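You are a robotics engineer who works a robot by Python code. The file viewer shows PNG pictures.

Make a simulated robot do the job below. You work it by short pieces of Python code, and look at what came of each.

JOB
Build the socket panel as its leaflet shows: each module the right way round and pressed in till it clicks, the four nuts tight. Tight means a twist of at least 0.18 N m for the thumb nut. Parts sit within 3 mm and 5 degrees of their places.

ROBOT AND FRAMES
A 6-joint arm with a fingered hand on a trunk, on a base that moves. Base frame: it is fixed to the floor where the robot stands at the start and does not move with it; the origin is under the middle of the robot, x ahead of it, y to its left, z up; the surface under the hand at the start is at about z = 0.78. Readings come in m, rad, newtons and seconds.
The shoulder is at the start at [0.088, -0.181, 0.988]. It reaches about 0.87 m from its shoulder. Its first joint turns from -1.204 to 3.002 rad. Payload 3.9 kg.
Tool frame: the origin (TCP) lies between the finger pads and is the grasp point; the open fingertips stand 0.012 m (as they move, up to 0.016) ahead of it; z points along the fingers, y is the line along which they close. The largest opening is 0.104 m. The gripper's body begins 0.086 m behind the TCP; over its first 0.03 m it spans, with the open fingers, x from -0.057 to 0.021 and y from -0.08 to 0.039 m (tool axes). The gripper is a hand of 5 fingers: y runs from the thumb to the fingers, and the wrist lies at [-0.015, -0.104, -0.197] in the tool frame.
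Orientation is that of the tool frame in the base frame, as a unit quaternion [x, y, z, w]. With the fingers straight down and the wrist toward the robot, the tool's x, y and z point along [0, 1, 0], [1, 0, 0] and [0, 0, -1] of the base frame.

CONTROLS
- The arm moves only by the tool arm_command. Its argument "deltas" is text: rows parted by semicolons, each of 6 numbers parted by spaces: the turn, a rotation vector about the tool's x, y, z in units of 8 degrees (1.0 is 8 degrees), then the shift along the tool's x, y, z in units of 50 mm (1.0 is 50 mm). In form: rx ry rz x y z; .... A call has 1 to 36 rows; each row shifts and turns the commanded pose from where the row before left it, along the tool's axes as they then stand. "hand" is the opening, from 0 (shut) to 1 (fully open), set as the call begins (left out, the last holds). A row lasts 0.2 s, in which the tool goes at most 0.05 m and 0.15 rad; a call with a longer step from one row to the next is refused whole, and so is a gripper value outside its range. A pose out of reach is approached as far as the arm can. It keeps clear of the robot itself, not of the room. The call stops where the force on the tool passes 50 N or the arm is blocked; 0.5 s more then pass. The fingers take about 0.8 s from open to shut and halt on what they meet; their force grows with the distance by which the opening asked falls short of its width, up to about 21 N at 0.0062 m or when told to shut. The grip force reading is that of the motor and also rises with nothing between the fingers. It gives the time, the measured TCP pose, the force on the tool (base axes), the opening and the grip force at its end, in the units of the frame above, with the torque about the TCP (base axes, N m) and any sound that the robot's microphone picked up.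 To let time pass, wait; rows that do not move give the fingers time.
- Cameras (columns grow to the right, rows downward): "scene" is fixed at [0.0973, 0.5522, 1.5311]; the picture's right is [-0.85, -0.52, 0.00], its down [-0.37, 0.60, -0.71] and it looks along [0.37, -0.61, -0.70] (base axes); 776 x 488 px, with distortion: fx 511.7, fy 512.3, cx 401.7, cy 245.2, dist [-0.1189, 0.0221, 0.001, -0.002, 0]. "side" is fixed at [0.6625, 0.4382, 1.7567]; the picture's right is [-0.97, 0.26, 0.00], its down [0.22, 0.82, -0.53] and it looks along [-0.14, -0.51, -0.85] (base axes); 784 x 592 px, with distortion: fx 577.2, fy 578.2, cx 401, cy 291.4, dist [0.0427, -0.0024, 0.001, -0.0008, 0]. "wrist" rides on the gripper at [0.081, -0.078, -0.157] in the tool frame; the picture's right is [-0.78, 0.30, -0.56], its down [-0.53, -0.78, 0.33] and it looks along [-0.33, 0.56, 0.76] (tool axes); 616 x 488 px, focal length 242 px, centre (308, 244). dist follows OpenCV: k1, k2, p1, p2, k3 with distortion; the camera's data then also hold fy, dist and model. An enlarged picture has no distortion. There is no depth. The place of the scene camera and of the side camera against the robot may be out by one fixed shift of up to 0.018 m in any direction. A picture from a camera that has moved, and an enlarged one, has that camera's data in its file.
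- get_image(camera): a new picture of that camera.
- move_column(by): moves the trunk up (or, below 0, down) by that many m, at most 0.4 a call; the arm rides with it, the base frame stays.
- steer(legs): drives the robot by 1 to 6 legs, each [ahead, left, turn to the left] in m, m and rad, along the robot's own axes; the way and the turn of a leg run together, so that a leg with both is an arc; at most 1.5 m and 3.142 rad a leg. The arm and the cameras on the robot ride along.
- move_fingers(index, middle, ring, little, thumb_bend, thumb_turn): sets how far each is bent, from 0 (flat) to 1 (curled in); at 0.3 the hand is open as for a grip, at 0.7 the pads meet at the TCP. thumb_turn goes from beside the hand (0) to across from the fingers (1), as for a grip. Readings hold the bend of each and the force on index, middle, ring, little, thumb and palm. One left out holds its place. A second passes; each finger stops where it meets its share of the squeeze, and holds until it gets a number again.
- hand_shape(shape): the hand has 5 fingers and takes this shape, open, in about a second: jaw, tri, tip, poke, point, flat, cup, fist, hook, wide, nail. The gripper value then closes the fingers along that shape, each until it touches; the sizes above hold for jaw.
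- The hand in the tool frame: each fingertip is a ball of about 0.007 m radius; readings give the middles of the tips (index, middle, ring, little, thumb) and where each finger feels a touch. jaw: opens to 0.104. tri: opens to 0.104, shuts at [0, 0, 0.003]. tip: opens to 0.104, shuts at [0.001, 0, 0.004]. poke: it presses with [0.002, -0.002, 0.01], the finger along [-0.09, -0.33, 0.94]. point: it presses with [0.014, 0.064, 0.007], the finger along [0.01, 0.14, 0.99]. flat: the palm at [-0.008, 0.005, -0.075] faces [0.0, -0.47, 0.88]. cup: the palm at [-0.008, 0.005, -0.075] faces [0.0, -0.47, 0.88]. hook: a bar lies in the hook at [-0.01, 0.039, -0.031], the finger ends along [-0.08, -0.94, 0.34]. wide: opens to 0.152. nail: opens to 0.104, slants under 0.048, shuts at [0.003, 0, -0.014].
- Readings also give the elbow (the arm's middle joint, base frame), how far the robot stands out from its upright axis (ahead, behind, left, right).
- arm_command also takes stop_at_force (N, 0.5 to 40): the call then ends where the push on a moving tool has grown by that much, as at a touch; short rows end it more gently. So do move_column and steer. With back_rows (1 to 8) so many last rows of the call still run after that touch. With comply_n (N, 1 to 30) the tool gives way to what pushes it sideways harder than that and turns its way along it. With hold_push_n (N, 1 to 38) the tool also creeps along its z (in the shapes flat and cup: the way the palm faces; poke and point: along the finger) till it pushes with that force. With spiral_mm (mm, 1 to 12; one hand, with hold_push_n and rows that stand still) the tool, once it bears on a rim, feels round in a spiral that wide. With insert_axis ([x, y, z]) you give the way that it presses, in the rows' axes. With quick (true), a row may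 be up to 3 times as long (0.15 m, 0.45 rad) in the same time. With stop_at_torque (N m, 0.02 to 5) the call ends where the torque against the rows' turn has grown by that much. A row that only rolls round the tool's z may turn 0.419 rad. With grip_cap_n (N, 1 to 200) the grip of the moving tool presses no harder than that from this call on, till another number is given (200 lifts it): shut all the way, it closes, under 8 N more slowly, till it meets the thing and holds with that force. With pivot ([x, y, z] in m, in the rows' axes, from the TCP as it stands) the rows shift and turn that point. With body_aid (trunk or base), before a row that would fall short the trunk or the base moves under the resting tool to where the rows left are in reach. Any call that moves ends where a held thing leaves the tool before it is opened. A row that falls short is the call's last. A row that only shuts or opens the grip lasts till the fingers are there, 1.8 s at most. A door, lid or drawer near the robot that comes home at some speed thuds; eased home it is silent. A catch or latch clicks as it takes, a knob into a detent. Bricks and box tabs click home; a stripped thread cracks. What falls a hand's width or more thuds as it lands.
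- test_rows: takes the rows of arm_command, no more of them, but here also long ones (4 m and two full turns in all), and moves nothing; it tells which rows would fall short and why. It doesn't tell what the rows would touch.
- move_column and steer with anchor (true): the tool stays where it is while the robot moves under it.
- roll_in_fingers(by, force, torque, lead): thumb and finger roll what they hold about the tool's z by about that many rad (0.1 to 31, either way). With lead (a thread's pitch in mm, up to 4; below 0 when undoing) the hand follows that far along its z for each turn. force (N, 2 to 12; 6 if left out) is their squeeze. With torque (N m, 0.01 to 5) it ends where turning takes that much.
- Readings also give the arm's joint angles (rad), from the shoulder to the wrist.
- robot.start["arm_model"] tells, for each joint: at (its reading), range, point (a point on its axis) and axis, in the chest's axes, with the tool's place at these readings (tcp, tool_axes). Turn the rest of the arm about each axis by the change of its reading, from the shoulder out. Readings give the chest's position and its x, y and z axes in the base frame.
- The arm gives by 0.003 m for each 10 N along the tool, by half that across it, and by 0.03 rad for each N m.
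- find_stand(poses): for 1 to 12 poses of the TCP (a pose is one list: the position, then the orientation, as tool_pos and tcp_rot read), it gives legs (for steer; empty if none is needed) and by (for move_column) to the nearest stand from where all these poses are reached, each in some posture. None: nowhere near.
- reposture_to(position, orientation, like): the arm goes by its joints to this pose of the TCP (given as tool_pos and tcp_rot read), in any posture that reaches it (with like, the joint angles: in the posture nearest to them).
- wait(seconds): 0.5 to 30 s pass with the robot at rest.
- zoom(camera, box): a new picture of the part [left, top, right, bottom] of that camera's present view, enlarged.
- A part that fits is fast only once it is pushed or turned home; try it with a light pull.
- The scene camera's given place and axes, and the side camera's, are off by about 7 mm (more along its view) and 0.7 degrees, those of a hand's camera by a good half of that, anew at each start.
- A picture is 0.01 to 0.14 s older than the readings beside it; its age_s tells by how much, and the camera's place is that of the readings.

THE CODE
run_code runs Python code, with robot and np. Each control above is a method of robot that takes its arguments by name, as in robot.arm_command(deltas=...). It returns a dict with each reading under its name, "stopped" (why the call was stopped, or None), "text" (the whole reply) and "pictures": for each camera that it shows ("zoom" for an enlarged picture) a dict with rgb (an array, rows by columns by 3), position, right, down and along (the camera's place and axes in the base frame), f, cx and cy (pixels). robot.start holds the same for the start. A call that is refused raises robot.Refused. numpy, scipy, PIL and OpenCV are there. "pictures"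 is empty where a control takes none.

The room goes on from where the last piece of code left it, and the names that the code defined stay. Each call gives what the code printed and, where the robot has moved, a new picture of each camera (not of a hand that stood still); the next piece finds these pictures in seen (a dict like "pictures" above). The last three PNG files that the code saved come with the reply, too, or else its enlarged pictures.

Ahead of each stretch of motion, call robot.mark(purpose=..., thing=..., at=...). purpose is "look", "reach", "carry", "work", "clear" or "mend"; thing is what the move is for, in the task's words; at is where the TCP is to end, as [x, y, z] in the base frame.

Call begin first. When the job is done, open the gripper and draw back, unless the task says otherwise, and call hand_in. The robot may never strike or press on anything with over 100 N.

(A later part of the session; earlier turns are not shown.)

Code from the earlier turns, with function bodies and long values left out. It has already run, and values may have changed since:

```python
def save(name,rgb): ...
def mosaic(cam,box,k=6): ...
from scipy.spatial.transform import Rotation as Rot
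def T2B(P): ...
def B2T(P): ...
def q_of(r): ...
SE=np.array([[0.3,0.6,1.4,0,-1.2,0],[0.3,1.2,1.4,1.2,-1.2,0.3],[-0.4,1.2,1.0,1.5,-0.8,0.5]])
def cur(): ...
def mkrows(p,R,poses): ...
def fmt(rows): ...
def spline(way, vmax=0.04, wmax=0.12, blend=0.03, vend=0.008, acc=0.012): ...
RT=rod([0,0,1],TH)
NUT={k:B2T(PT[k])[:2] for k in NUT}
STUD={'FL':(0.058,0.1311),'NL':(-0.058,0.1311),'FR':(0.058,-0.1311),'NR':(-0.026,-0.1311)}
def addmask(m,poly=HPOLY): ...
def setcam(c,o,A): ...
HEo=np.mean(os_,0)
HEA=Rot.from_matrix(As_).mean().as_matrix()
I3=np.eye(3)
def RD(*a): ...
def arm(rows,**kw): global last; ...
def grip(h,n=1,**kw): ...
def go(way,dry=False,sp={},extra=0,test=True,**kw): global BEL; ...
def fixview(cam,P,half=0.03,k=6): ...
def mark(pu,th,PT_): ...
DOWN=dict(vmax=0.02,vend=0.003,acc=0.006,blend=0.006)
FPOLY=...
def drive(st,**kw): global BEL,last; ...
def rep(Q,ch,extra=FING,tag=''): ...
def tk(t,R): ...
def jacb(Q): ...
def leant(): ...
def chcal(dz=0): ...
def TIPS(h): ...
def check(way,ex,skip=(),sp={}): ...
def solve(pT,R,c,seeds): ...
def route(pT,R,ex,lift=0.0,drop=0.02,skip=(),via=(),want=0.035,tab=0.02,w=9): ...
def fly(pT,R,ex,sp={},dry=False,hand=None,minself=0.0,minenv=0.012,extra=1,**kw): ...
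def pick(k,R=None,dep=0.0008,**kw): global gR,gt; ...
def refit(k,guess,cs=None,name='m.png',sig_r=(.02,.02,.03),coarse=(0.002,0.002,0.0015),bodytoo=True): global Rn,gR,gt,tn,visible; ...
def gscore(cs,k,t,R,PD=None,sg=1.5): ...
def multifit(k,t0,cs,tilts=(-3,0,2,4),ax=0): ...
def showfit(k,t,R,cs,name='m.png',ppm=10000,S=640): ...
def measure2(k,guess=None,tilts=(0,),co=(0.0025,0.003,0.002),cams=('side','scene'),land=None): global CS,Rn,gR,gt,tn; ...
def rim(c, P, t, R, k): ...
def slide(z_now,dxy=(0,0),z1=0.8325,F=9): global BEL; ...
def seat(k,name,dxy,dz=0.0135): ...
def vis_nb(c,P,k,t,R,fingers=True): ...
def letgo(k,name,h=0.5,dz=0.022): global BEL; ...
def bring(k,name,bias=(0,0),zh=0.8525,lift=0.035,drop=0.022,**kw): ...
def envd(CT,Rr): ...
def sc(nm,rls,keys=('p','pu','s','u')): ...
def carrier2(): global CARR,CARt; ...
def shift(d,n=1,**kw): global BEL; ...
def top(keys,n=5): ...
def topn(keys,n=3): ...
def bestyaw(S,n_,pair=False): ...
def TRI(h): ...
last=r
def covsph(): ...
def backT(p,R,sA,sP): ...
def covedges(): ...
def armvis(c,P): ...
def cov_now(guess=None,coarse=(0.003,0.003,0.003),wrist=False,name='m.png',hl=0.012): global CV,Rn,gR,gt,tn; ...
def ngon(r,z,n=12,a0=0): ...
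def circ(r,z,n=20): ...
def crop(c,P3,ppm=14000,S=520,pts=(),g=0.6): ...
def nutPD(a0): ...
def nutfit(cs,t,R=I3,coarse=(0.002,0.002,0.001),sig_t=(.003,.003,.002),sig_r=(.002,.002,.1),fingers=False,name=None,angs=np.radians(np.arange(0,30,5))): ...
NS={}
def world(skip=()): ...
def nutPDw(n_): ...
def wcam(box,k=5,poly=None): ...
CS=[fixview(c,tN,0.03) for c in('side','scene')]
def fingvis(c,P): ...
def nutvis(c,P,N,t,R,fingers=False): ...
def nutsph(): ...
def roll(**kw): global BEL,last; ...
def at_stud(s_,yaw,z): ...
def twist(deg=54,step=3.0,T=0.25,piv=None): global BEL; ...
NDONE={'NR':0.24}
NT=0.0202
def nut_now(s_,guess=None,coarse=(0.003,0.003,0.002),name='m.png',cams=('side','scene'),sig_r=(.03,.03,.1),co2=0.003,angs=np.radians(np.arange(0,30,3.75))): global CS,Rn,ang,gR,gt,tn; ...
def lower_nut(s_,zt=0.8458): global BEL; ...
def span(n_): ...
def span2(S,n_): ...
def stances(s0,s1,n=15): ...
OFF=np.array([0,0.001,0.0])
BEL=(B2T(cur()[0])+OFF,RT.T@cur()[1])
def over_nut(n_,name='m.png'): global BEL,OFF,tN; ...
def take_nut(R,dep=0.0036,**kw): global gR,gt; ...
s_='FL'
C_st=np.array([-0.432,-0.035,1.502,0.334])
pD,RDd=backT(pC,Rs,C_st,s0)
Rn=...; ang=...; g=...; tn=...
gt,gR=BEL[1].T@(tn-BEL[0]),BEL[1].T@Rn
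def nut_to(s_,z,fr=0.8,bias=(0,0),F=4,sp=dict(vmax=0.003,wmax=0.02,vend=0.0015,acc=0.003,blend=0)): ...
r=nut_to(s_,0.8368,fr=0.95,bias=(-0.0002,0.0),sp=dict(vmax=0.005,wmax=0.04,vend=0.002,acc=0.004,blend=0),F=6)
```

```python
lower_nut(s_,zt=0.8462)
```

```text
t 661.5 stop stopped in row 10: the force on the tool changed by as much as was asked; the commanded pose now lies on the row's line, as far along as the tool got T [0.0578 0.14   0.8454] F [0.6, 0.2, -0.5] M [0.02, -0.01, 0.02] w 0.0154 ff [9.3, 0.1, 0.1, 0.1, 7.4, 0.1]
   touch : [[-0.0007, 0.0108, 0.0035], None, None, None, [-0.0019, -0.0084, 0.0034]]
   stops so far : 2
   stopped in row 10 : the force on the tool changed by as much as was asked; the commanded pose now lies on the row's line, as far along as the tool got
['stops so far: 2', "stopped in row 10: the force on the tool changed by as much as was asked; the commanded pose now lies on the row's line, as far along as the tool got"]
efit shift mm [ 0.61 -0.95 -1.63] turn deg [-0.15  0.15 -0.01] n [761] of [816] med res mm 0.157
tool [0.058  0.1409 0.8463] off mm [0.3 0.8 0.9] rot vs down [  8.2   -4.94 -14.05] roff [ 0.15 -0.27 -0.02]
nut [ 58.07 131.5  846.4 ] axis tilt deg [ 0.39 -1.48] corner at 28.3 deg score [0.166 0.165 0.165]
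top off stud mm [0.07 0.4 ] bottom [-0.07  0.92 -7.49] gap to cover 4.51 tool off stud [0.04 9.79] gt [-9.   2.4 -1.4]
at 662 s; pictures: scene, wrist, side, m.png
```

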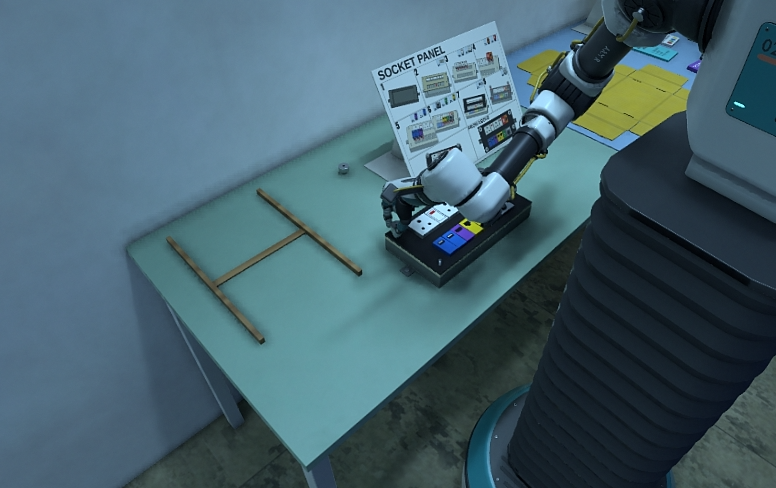

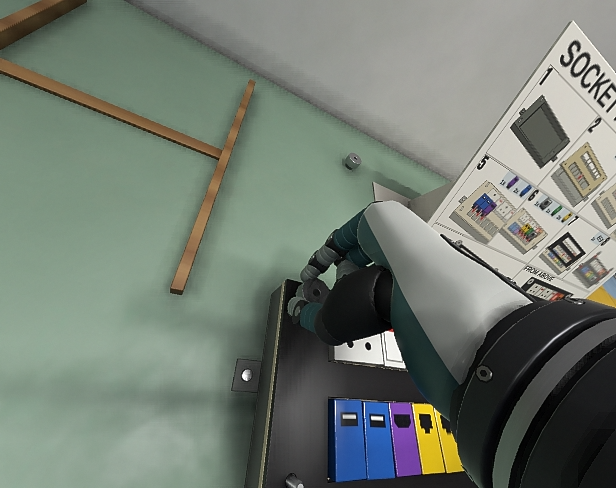

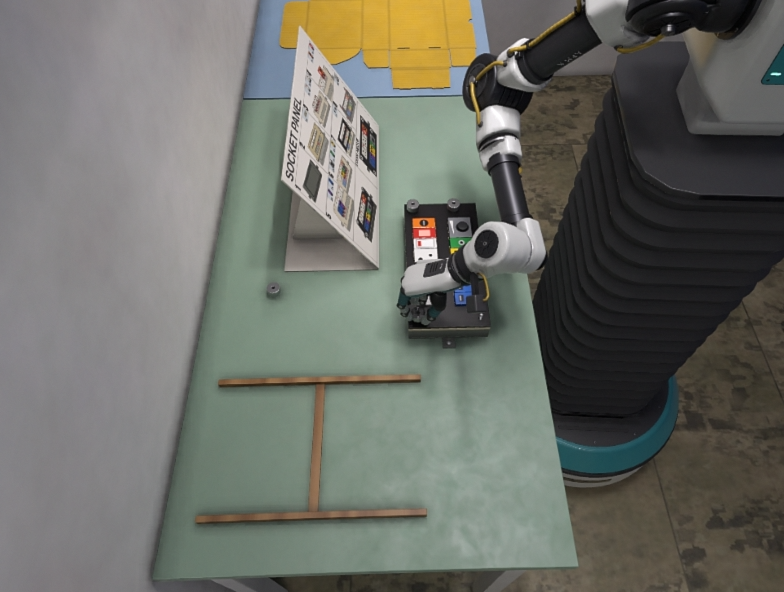

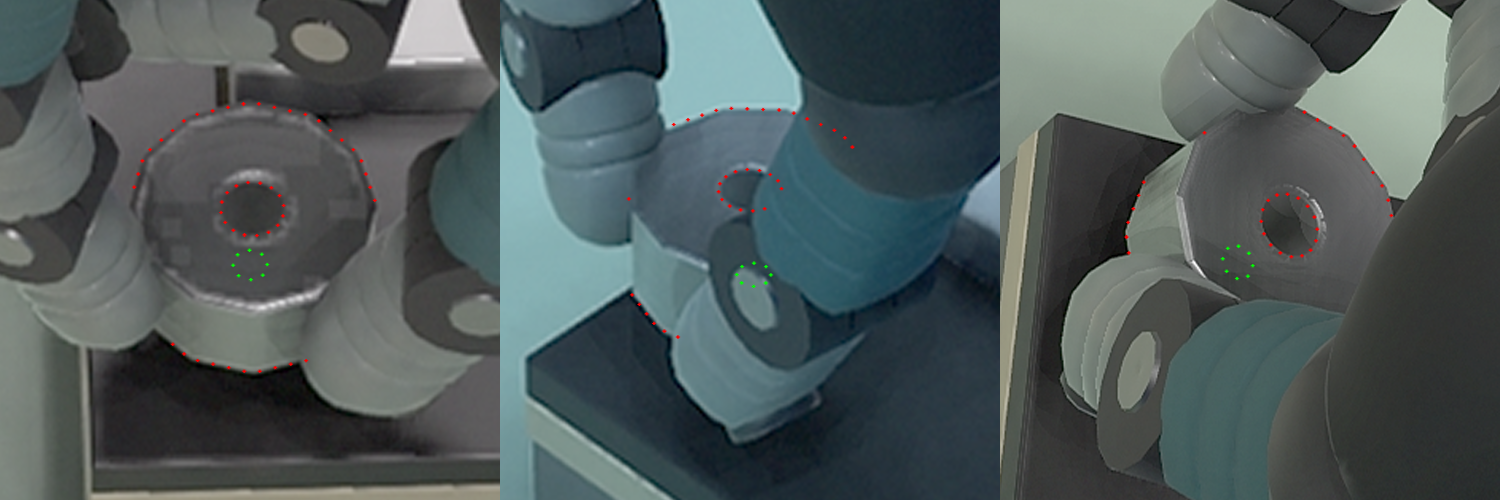

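```python
mark('work','thumb nut',[*STUD[s_],0.8415]);PC=np.array([0.0014,0.0003,0])
pT,RTg=at_stud(s_,12,0.8459);SPT=dict(vmax=0.006,wmax=0.1,vend=0.003,acc=0.004,blend=0);check([(pT,RTg)],TIPS(0.36),sp=SPT)
poses=spline([(T2B(BEL[0]),RT@BEL[1]),(T2B(pT),RT@RTg)],**SPT);rows=[np.zeros(6)]*2+mkrows(T2B(BEL[0]),RT@BEL[1],poses)+[np.zeros(6)]
print(robot.test_rows(deltas=fmt(rows))['text'][:60]);r=arm(rows,hand=0.36);BEL=(pT,RTg);leant();nut_now(s_,guess=tn,coarse=(0.001,0.001,0.001))
```

```text
env 0.114 at 0.76 sph 35 table -0.005 self 0.139 jm 0.38 q2max 0.77 q4min 1.95 |q6|min 1.27 len 0.01
{'sockA': (0.015, 0.96), 'blue1': (0.04, 0.96)}
smin 0.058 det -1.69
every row is in reach
fingertips at the last pose, as now be
t 664.4 stop None T [0.0588 0.1299 0.8447] F [-0.6, 0.4, 0.8] M [-0.01, 0.0, -0.01] w 0.0379 ff [0.0, 0.0, 0.0, 0.0, 0.0, 0.0]
   stops so far : 2
['stops so far: 2']
efit shift mm [-0.38  0.67 -0.78] turn deg [-0.15 -0.01  0.03] n [1410] of [1467] med res mm 0.126
tool [0.058  0.1293 0.8452] off mm [-0.8 -0.6  0.5] rot vs down [ 0.12  0.06 11.76] roff [ 0.15 -0.09  0.02]
nut [ 58.15 131.13 845.85] axis tilt deg [ 0.39 -0.05] corner at 28.9 deg score [0.178 0.178 0.178]
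top off stud mm [0.15 0.03] bottom [ 0.01  0.05 -8.05] gap to cover 3.95 tool off stud [-0.02 -1.82] gt [ 1.8  0.5 -0.6]
at 664 s; pictures: scene, wrist, side, m.png
```

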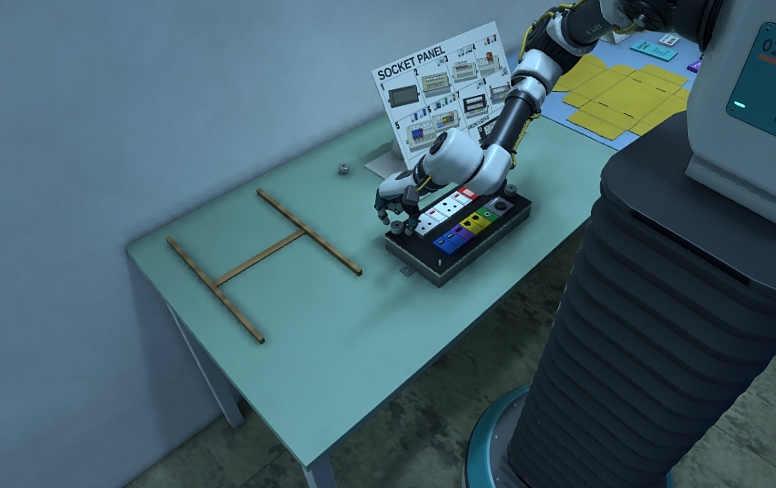

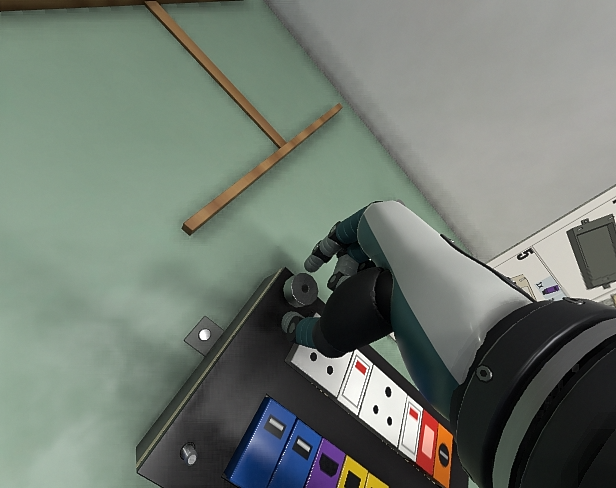

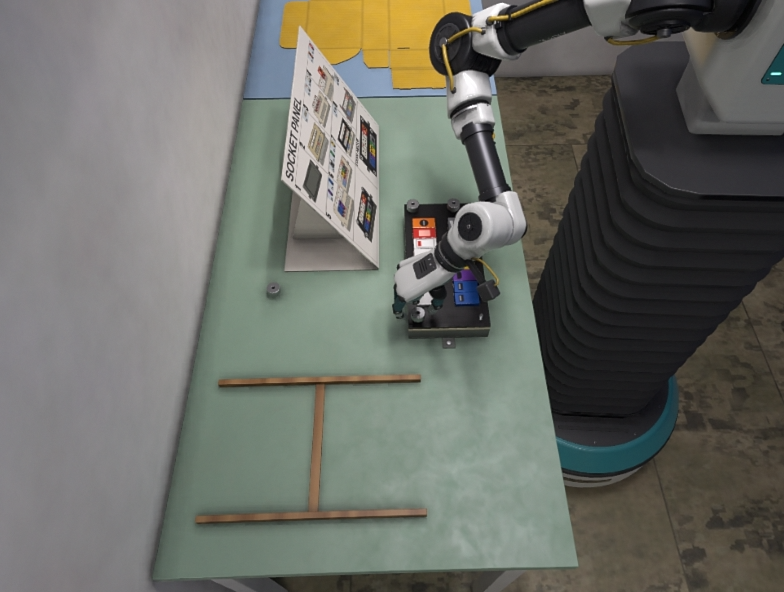

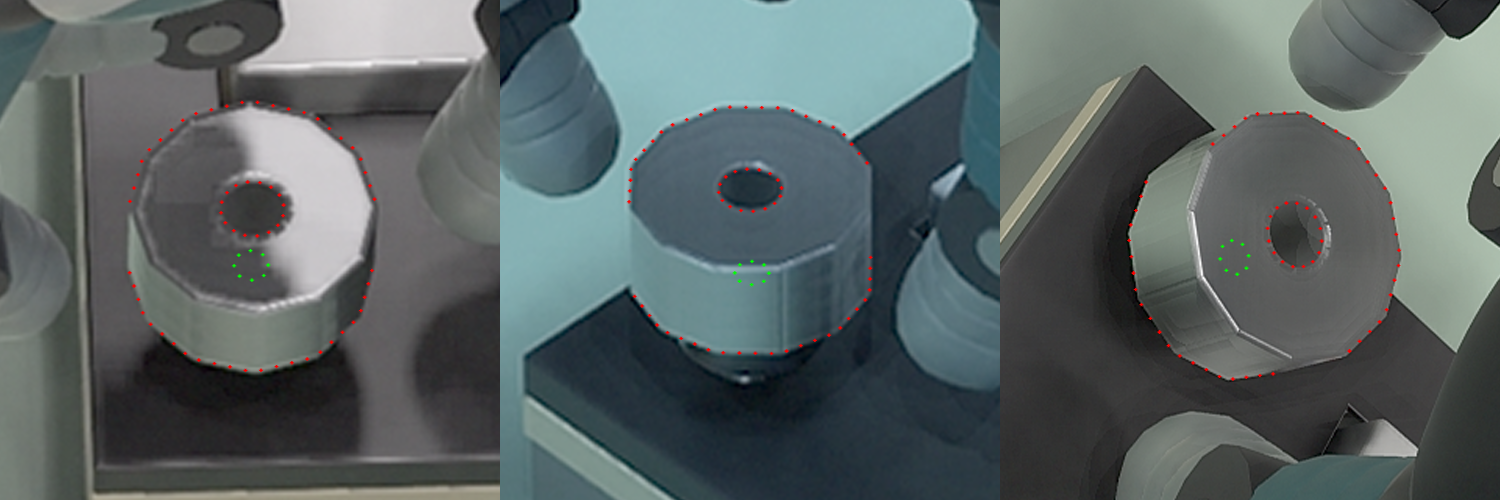

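```python
zb=tn[2];r=roll(by=24,force=10,torque=0.07,lead=1.15);print(r['stopped'])
nut_now(s_,guess=[*STUD[s_],0.8422],coarse=(0.001,0.001,0.003));print('sank mm',(zb-tn[2])*1000)
```

```text
t 722.4 stop the twist at the wrist rose to the torque asked for T [0.0577 0.1287 0.8416] F [0.4, -0.5, -0.4] M [0.02, -0.01, -0.02] w 0.0272 ff [0.0, 0.0, 0.0, 0.0, 0.1, 0.1]
['mean force: [0.06, 0.01, 0.1]', 'fingertips: [[0.0002, 0.0208, 0.0051], [-0.008, -0.0033, -0.052], [-0.0251, -0.0064, -0.0592], [-0.0362, -0.0071, -0.0653], [0.0003, -0.0225, 0.0029]]', 'joint angles: [-0.754, 0.75, 0.0, 2.004, -0.11, -1.272, 1.859]', 'stops so far: 2', 'fingers rolled: 20.682', 'strokes: 28', 'stopped: the twist at the wrist rose to the torque asked for']
the twist at the wrist rose to the torque asked for
efit shift mm [ 0.28  0.75 -1.15] turn deg [-0.11  0.05  0.12] n [1355] of [1416] med res mm 0.122
tool [0.058  0.1294 0.8418] off mm [0.3 0.6 0.2] rot vs down [ 0.24  0.08 11.65] roff [0.17 0.   0.07]
nut [ 58.1  131.11 841.76] axis tilt deg [-0.08 -0.26] corner at 7.9 deg score [0.175 0.174 0.174]
top off stud mm [0.1  0.01] bottom [  0.12   0.1  -12.14] gap to cover -0.14 tool off stud [ 0.03 -1.75] gt [1.7 0.4 0. ]
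sank mm 4.090585792294155
at 722 s; pictures: scene, wrist, side, m.png
```

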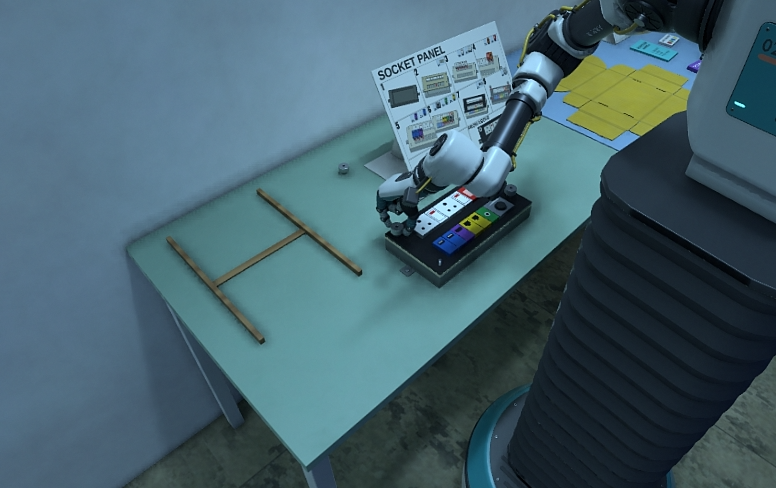

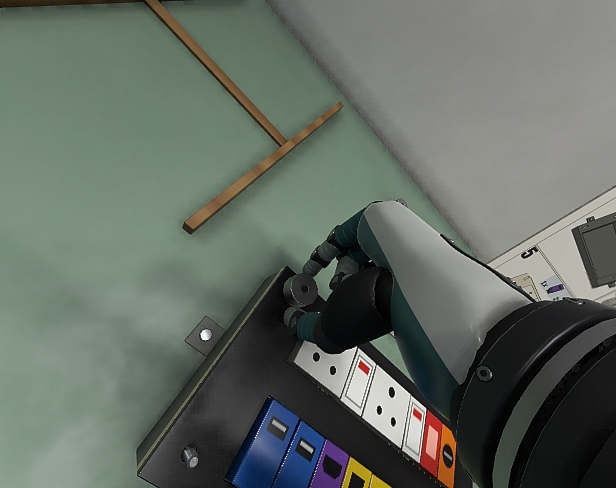

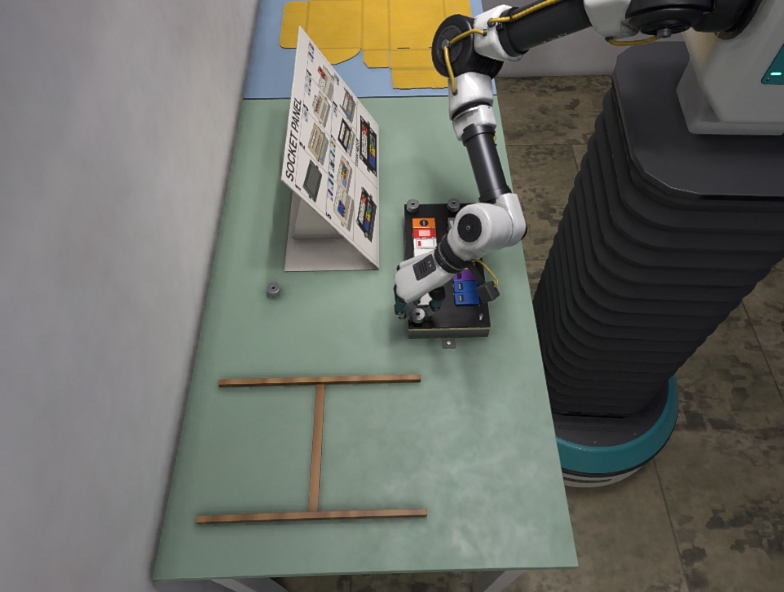

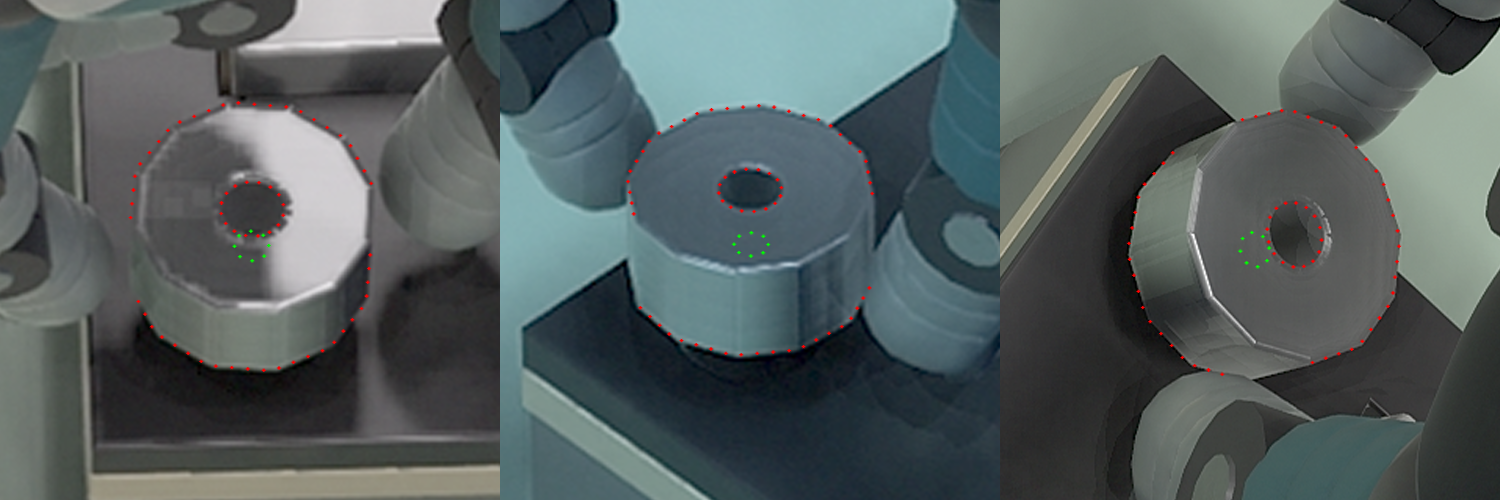

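```python
a0_=ang;grip(0.0,n=2);r=twist(deg=45,piv=[0.0017,0.0004,0.0])
nut_now(s_,guess=tn,coarse=(0.001,0.001,0.001));print(a0_,ang)
```

```text
t 723.7 stop None T [0.0572 0.1276 0.8424] F [0.2, -1.7, 0.2] M [0.01, 0.03, -0.04] w 0.0183 ff [14.0, 0.0, 0.1, 0.0, 14.6, 0.0]
   mean force : [-0.12, -1.03, 0.09]
   touch : [[0.0025, 0.0123, 0.0049], None, None, None, [0.0022, -0.013, 0.0032]]
   stops so far : 2
   tips [[0.0, 0.0151, 0.004], [-0.0099, -0.004, -0.0553], [0.0005, -0.0186, 0.0028]] gripF 20.8
t 729.0 stop stopped in row 15: the torque grew by the amount asked; the commanded pose is now the measured one T [0.055  0.1275 0.8423] F [-1.9, -1.6, 0.4] M [-0.01, -0.01, 0.22] w 0.0167 ff [21.4, 0.1, 0.0, 0.0, 21.9, 0.0]
   touch : [[0.0017, 0.0112, 0.0041], None, None, None, [0.0033, -0.0133, 0.0033]]
   stops so far : 2
   stopped in row 15 : the torque grew by the amount asked; the commanded pose is now the measured one
turned deg 42.0 torque z 0.22 tips [[0.0038, 0.0142, 0.0044], [0.0022, -0.0169, 0.0031]]
['stops so far: 2', 'stopped in row 15: the torque grew by the amount asked; the commanded pose is now the measured one']
efit shift mm [-0.1   0.38  0.27] turn deg [0.13 0.03 0.21] n [629] of [749] med res mm 0.168
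tool [0.0559 0.1283 0.8409] off mm [ 0.8  0.7 -1.4] rot vs down [ -0.32  -0.01 -30.4 ] roff [-0.24 -0.02 -0.14]
nut [ 57.94 131.06 841.46] axis tilt deg [-0.53 -0.05] corner at 0.5 deg score [0.153 0.153 0.153]
top off stud mm [-0.06 -0.04] bottom [  0.13  -0.02 -12.44] gap to cover -0.44 tool off stud [-2.13 -2.83] gt [ 3.5  0.4 -0.5]
7.941277923451394 0.5213351260869515
at 729 s; pictures: scene, wrist, side, m.png
```

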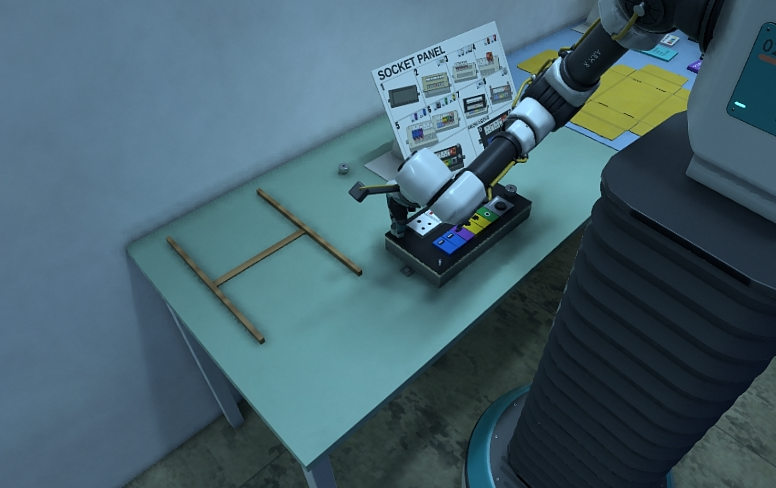

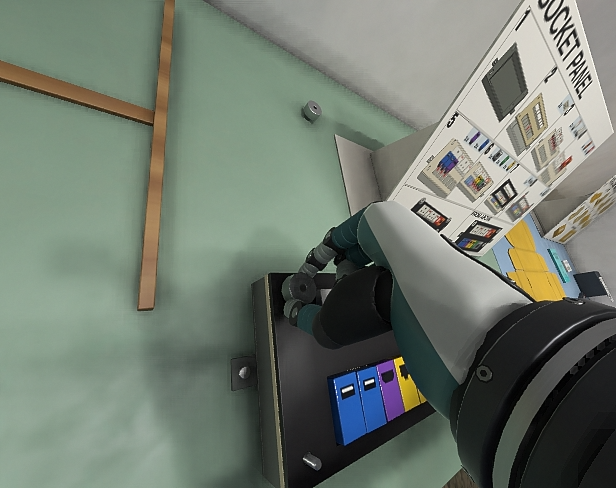

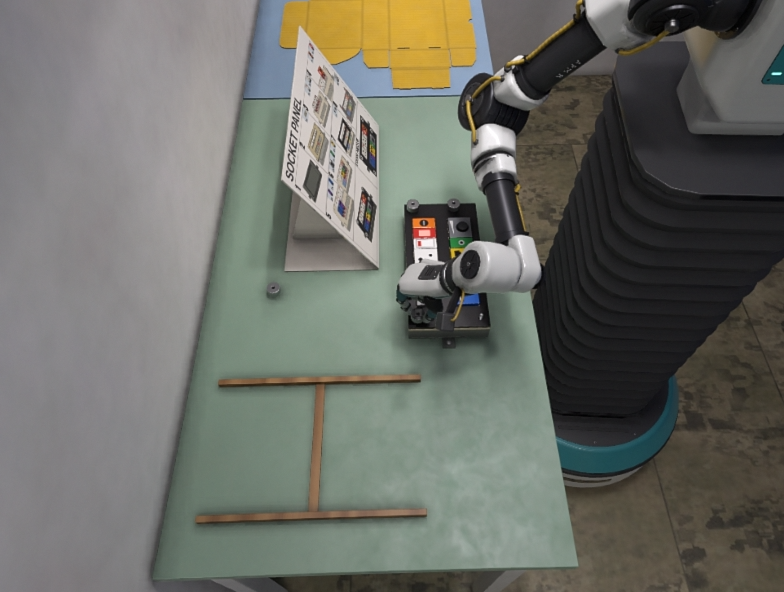

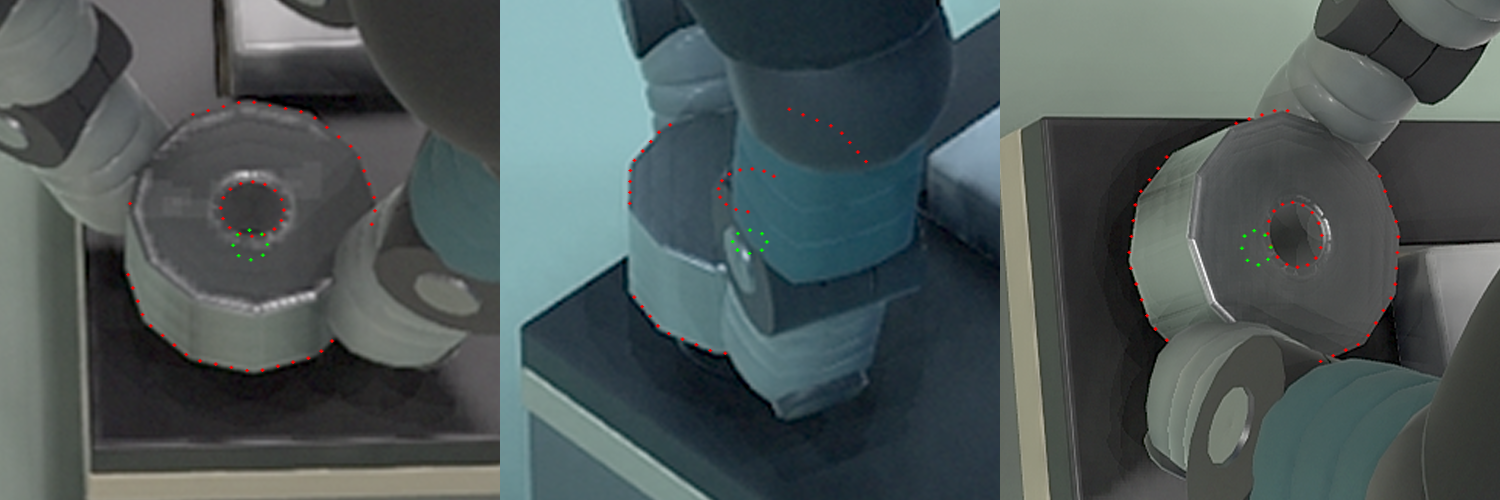

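```python
print(q_of(last),jacb(q_of(last)[None]),robot.test_rows(deltas=fmt([np.r_[0,0,1.5/8,0,0,0]]*6))['text'][:80])
r=twist(deg=9,step=1.5,T=0.06,piv=[0.003,0.0004,0.0]);a0_=ang
nut_now(s_,guess=tn,coarse=(0.001,0.001,0.001));print(a0_,ang)
```

```text
[-0.426  0.567  1.897 -0.007 -1.815  2.178] (array([-2.8119]), array([0.0734])) every row is in reach
fingertips at the last pose, as now bent (base frame): [[0
t 731.9 stop stopped in row 6: the torque grew by the amount asked; the commanded pose is now the measured one T [0.0549 0.1278 0.8422] F [-1.0, -0.1, 0.9] M [-0.02, -0.02, 0.25] w 0.0166 ff [21.7, 0.0, 0.0, 0.0, 22.8, 0.0]
   touch : [[0.0026, 0.0122, 0.0042], None, None, None, [0.0024, -0.0135, 0.003]]
   stops so far : 2
   stopped in row 6 : the torque grew by the amount asked; the commanded pose is now the measured one
turned deg 7.6 torque z 0.25 tips [[0.0038, 0.0142, 0.0044], [0.0022, -0.0169, 0.0031]]
['stops so far: 2', 'stopped in row 6: the torque grew by the amount asked; the commanded pose is now the measured one']
efit shift mm [0.72 0.02 0.8 ] turn deg [ 0.13 -0.14  0.13] n [497] of [584] med res mm 0.145
tool [0.0559 0.1286 0.8409] off mm [ 1.   0.8 -1.3] rot vs down [ -0.17   0.21 -38.14] roff [-0.02  0.15 -0.25]
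nut [ 57.97 131.01 841.53] axis tilt deg [-0.57 -0.39] corner at 26.2 deg score [0.156 0.155 0.155]
top off stud mm [-0.03 -0.09] bottom [  0.17   0.05 -12.37] gap to cover -0.37 tool off stud [-2.15 -2.54] gt [ 3.2  0.2 -0.6]
0.5213351260869515 26.169806066974957
at 732 s; pictures: scene, wrist, side, m.png
```

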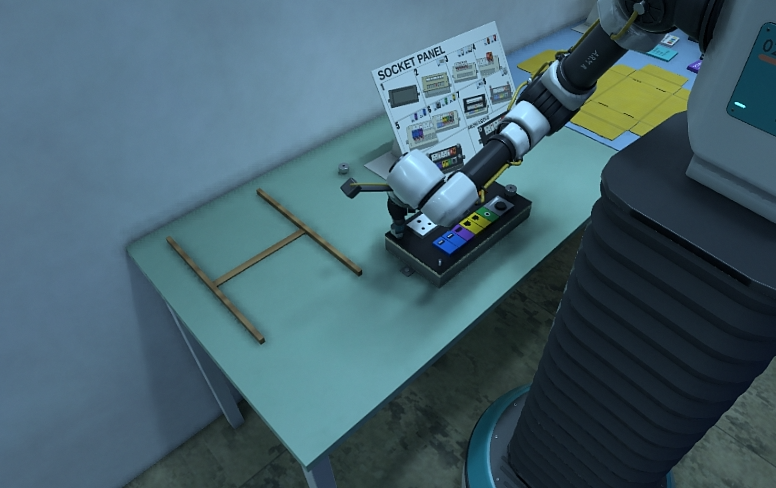

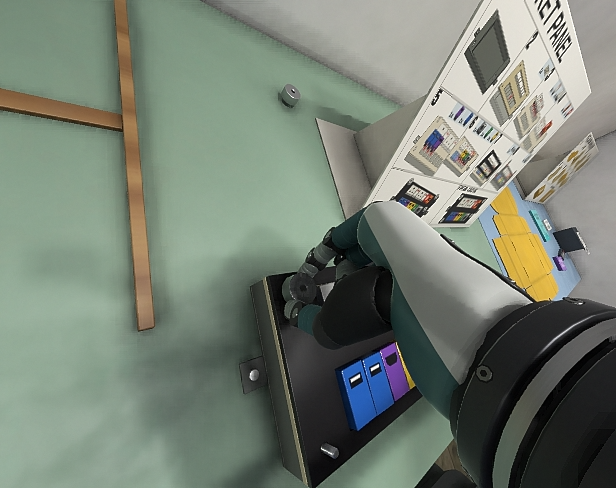

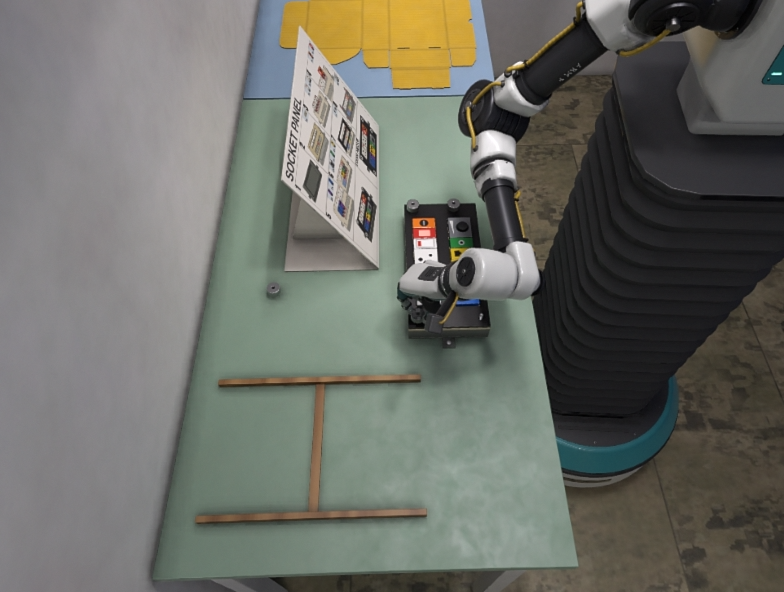

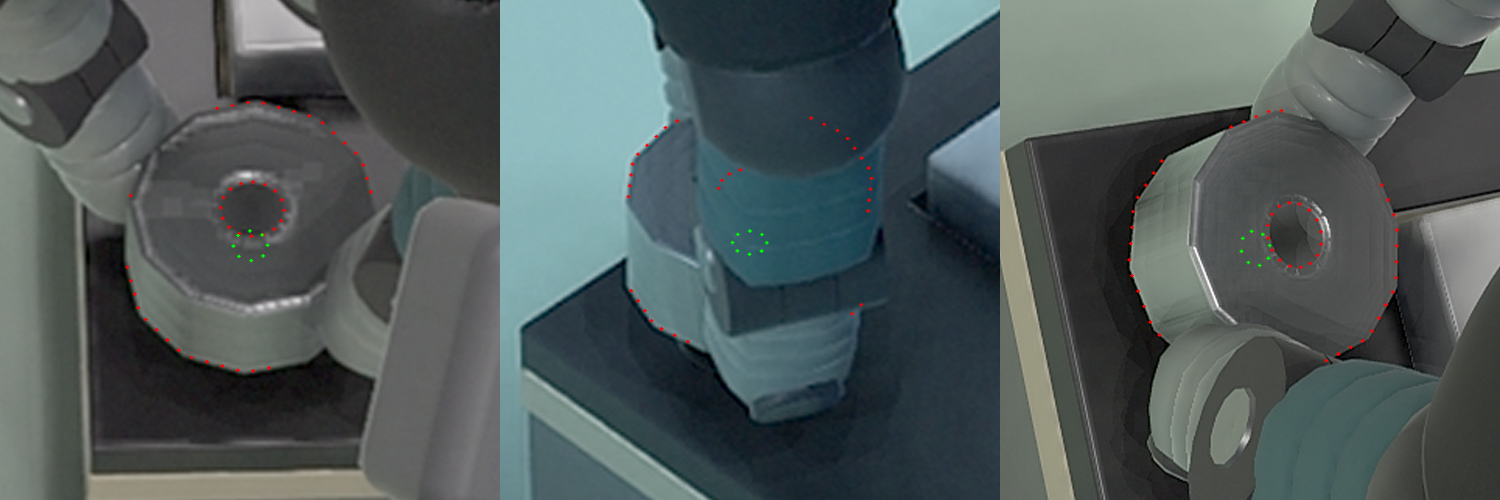

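```python
NDONE['FL']=0.25;del NUT['n1'];mark('clear','thumb nut',BEL[0]+[0,0,0.03])
d=BEL[1].T@np.array([0,0,1.])/0.05
r=arm([np.zeros(6)]+[np.r_[0,0,0,d*x] for x in(0.002,0.006,0.011,0.011)],hand=0.36);BEL=(B2T(cur()[0])+OFF,BEL[1]);leant()
n_='n2';tN=np.r_[NS[n_][0][:2],0.7977];c=chcal()
for y_ in(-45,-40,-35,-30,-22):
    try:
        Qq=np.array([solve(tN+[0,0,h],RD(y_,0,0),c,[q_of(last),*SE]) for h in(-0.002,0.035,0.06)]);print(y_,Qq[0].round(2),jacb(Qq)[1].round(3),end=' ');rep(Qq,c,TIPS(0.36))
    except AssertionError: print(y_,'no')
Rb=RD(-37,0,0);r=fly(tN+[0,0,0.032]-Rb@[0.002,0.0007,0],Rb,TIPS(0.36),hand=0.36,lift=0.0,drop=0.015,dry=True)
```

```text
t 734.0 stop None T [0.055  0.1285 0.8704] F [-0.9, -0.5, -0.3] M [0.01, 0.04, -0.01] w 0.0383 ff [0.1, 0.0, 0.1, 0.0, 0.0, 0.0]
   stops so far : 2
['stops so far: 2']
-45 [-0.04  0.87  0.71  0.37 -1.13  1.9 ] [0.037 0.045 0.041]  env 0.038 at 0.89 sph 23 table -0.034 self 0.196 jm 0.68 q2max 1.10 q4min 0.71 |q6|min 1.13 len 0.06
-40 [-0.13  0.88  0.79  0.39 -1.1   1.88] [0.043 0.048 0.041]  env 0.035 at 0.89 sph 23 table -0.034 self 0.199 jm 0.66 q2max 1.13 q4min 0.79 |q6|min 1.10 len 0.06
-35 [-0.2   0.9   0.86  0.4  -1.05  1.86] [0.048 0.049 0.039]  env 0.032 at 0.89 sph 23 table -0.034 self 0.201 jm 0.58 q2max 1.17 q4min 0.86 |q6|min 1.05 len 0.06
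-30 [-0.27  0.91  0.91  0.41 -1.    1.84] [0.052 0.05  0.036]  env 0.028 at 0.67 sph 20 table -0.034 self 0.203 jm 0.49 q2max 1.20 q4min 0.91 |q6|min 1.00 len 0.06
-22 [-0.36  0.94  0.97  0.42 -0.9   1.8 ] [0.056 0.05  0.03 ]  env 0.018 at 0.22 sph 19 table -0.034 self 0.206 jm 0.34 q2max 1.27 q4min 0.97 |q6|min 0.87 len 0.06
 env 0.036 at 0.91 sph 23 table -0.000 self 0.158 jm 0.04 q2max 1.09 q4min 1.06 |q6|min 1.14 len 0.31
{'sockA': (0.033, 0.0)}
smin 0.045
rows 12 ikerr 0.0000 clear board/wedge/wall/table [0.036 0.069 0.087 0.073] self 0.168 jmargin 0.10 maxdq 0.12 |q6|min 1.14 qend [-0.38  1.02  1.06  0.55 -1.14  1.99]
 env 0.036 at 0.80 sph 23 table -0.000 self 0.158 jm 0.04 q2max 1.09 q4min 1.06 |q6|min 1.14 len 0.31
13 every row is in reach
at 734 s; pictures: scene, wrist, side
```

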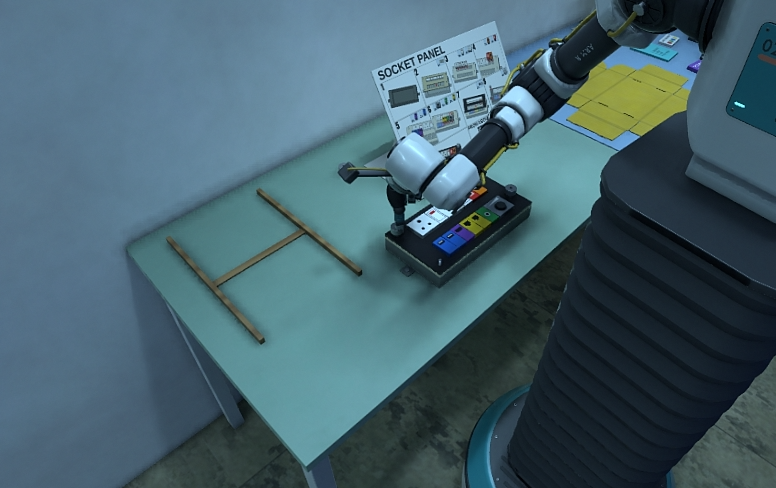

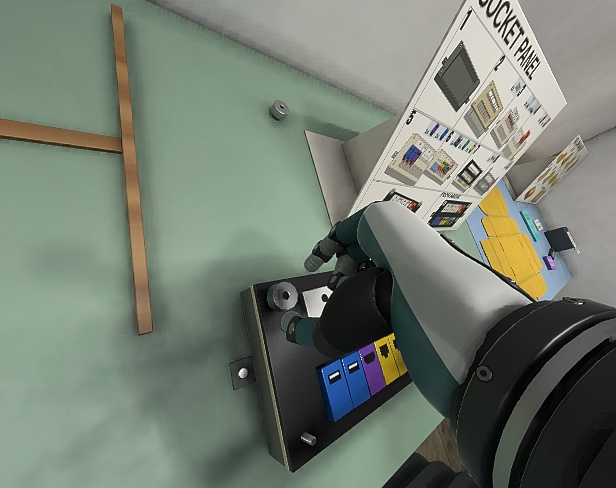

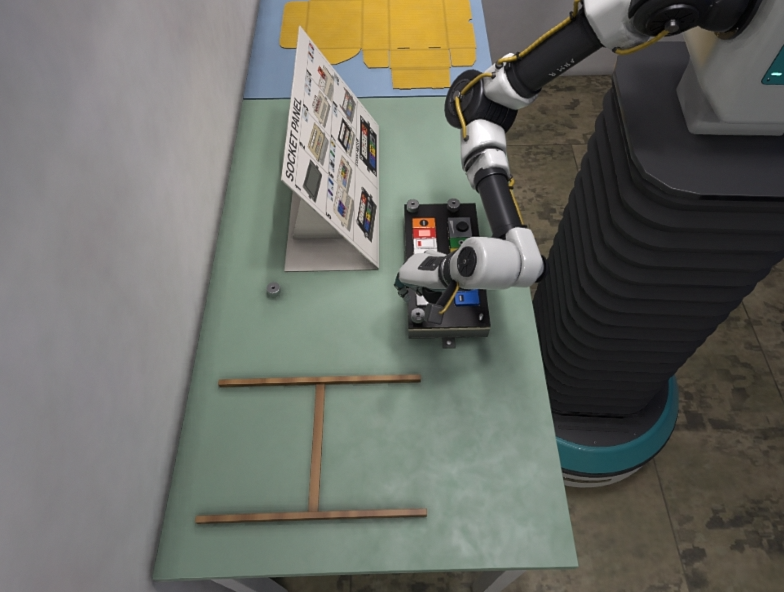

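```python
mark('reach','thumb nut',tN+[0,0,0.0005]);Rb=RD(-41,0,0);PN=np.array([0.0018,0.0007,0.0])
r=fly(tN+[0,0,0.032]-Rb@PN,Rb,TIPS(0.36),hand=0.36,lift=0.0,drop=0.015);assert r['stopped'] is None
over_nut(n_,name='a.png')
p=tN+[0,0,-0.0004]-Rb@PN;r=go([(p+[0,0,0.014],Rb),(p,Rb)],sp=DOWN);leant()
over_nut(n_);print('nut in tool',(BEL[1].T@(tN-BEL[0])*1000).round(1))
w_=mosaic('wrist',[245,225,365,335],5);t_,R_,_=nutfit([setcam(addmask(w_,FPOLY),HEo,HEA)],BEL[1].T@(tN-BEL[0]),R=BEL[1].T,sig_t=(.003,.003,.003),coarse=(0.002,0.002,0.002),angs=np.radians([NS[n_][2]]),name='b.png')
save('a.png',np.hstack([crop(fixview(c,tN,0.03),tN,ppm=8000,S=600) for c in('side','scene')]))
```

```text
env 0.035 at 0.68 sph 28 table -0.000 self 0.158 jm 0.04 q2max 1.07 q4min 1.02 |q6|min 1.19 len 0.31
{'sockA': (0.033, 0.0)}
smin 0.046
rows 12 ikerr 0.0000 clear board/wedge/wall/table [0.035 0.067 0.088 0.073] self 0.168 jmargin 0.10 maxdq 0.13 |q6|min 1.19 qend [-0.32  1.    1.02  0.54 -1.19  2.  ]
 env 0.035 at 0.59 sph 28 table -0.000 self 0.158 jm 0.04 q2max 1.07 q4min 1.02 |q6|min 1.19 len 0.31
t 737.5 stop None T [0.3349 0.0346 0.8311] F [0.7, 0.3, -0.3] M [0.04, 0.03, -0.03] w 0.0383 ff [0.0, 0.0, 0.0, 0.1, 0.1, 0.0]
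   stops so far : 2
   read-bel mm [ 1.2 -2.6  0.1] deg [ 0.1   0.06 -0.15] q [-0.35  1.02  1.04  0.55 -1.19  2.03]
['stops so far: 2']
nut [335.15  38.67 797.73] axis tilt deg [-0.   -0.01] corner at 0.1 deg score [0.056]
OFF [ 1.2  0.2 -0. ] nut - tool mm [  0.3   4.1 -33.4]
rows 4 ikerr 0.0000 clear board/wedge/wall/table [0.043 0.064 0.088 0.04 ] self 0.197 jmargin 0.73 maxdq 0.07 |q6|min 1.10 qend [-0.1   0.87  0.76  0.38 -1.1   1.88]
t 738.7 stop None T [0.3338 0.0377 0.7996] F [0.3, 0.4, 0.4] M [0.02, -0.02, -0.01] w 0.0383 ff [0.1, 0.0, 0.0, 0.0, 0.1, 0.0]
   stops so far : 2
   read-bel mm [ 0.4 -0.1  2.3] deg [-0.14 -0.22 -0.15]
['stops so far: 2']
nut [337.25  38.77 797.72] axis tilt deg [ 0.   -0.01] corner at 30.0 deg score [0.057]
OFF [-0.9  0.1 -0. ] nut - tool mm [ 3.4  1.1 -1.9]
nut in tool [3.1 1.8 1.9]
nut [2.36 1.33 1.14] axis tilt deg [0.04 0.27] corner at 18.9 deg score [0.056]
at 739 s; pictures: scene, wrist, side, m.png, b.png, a.png
```

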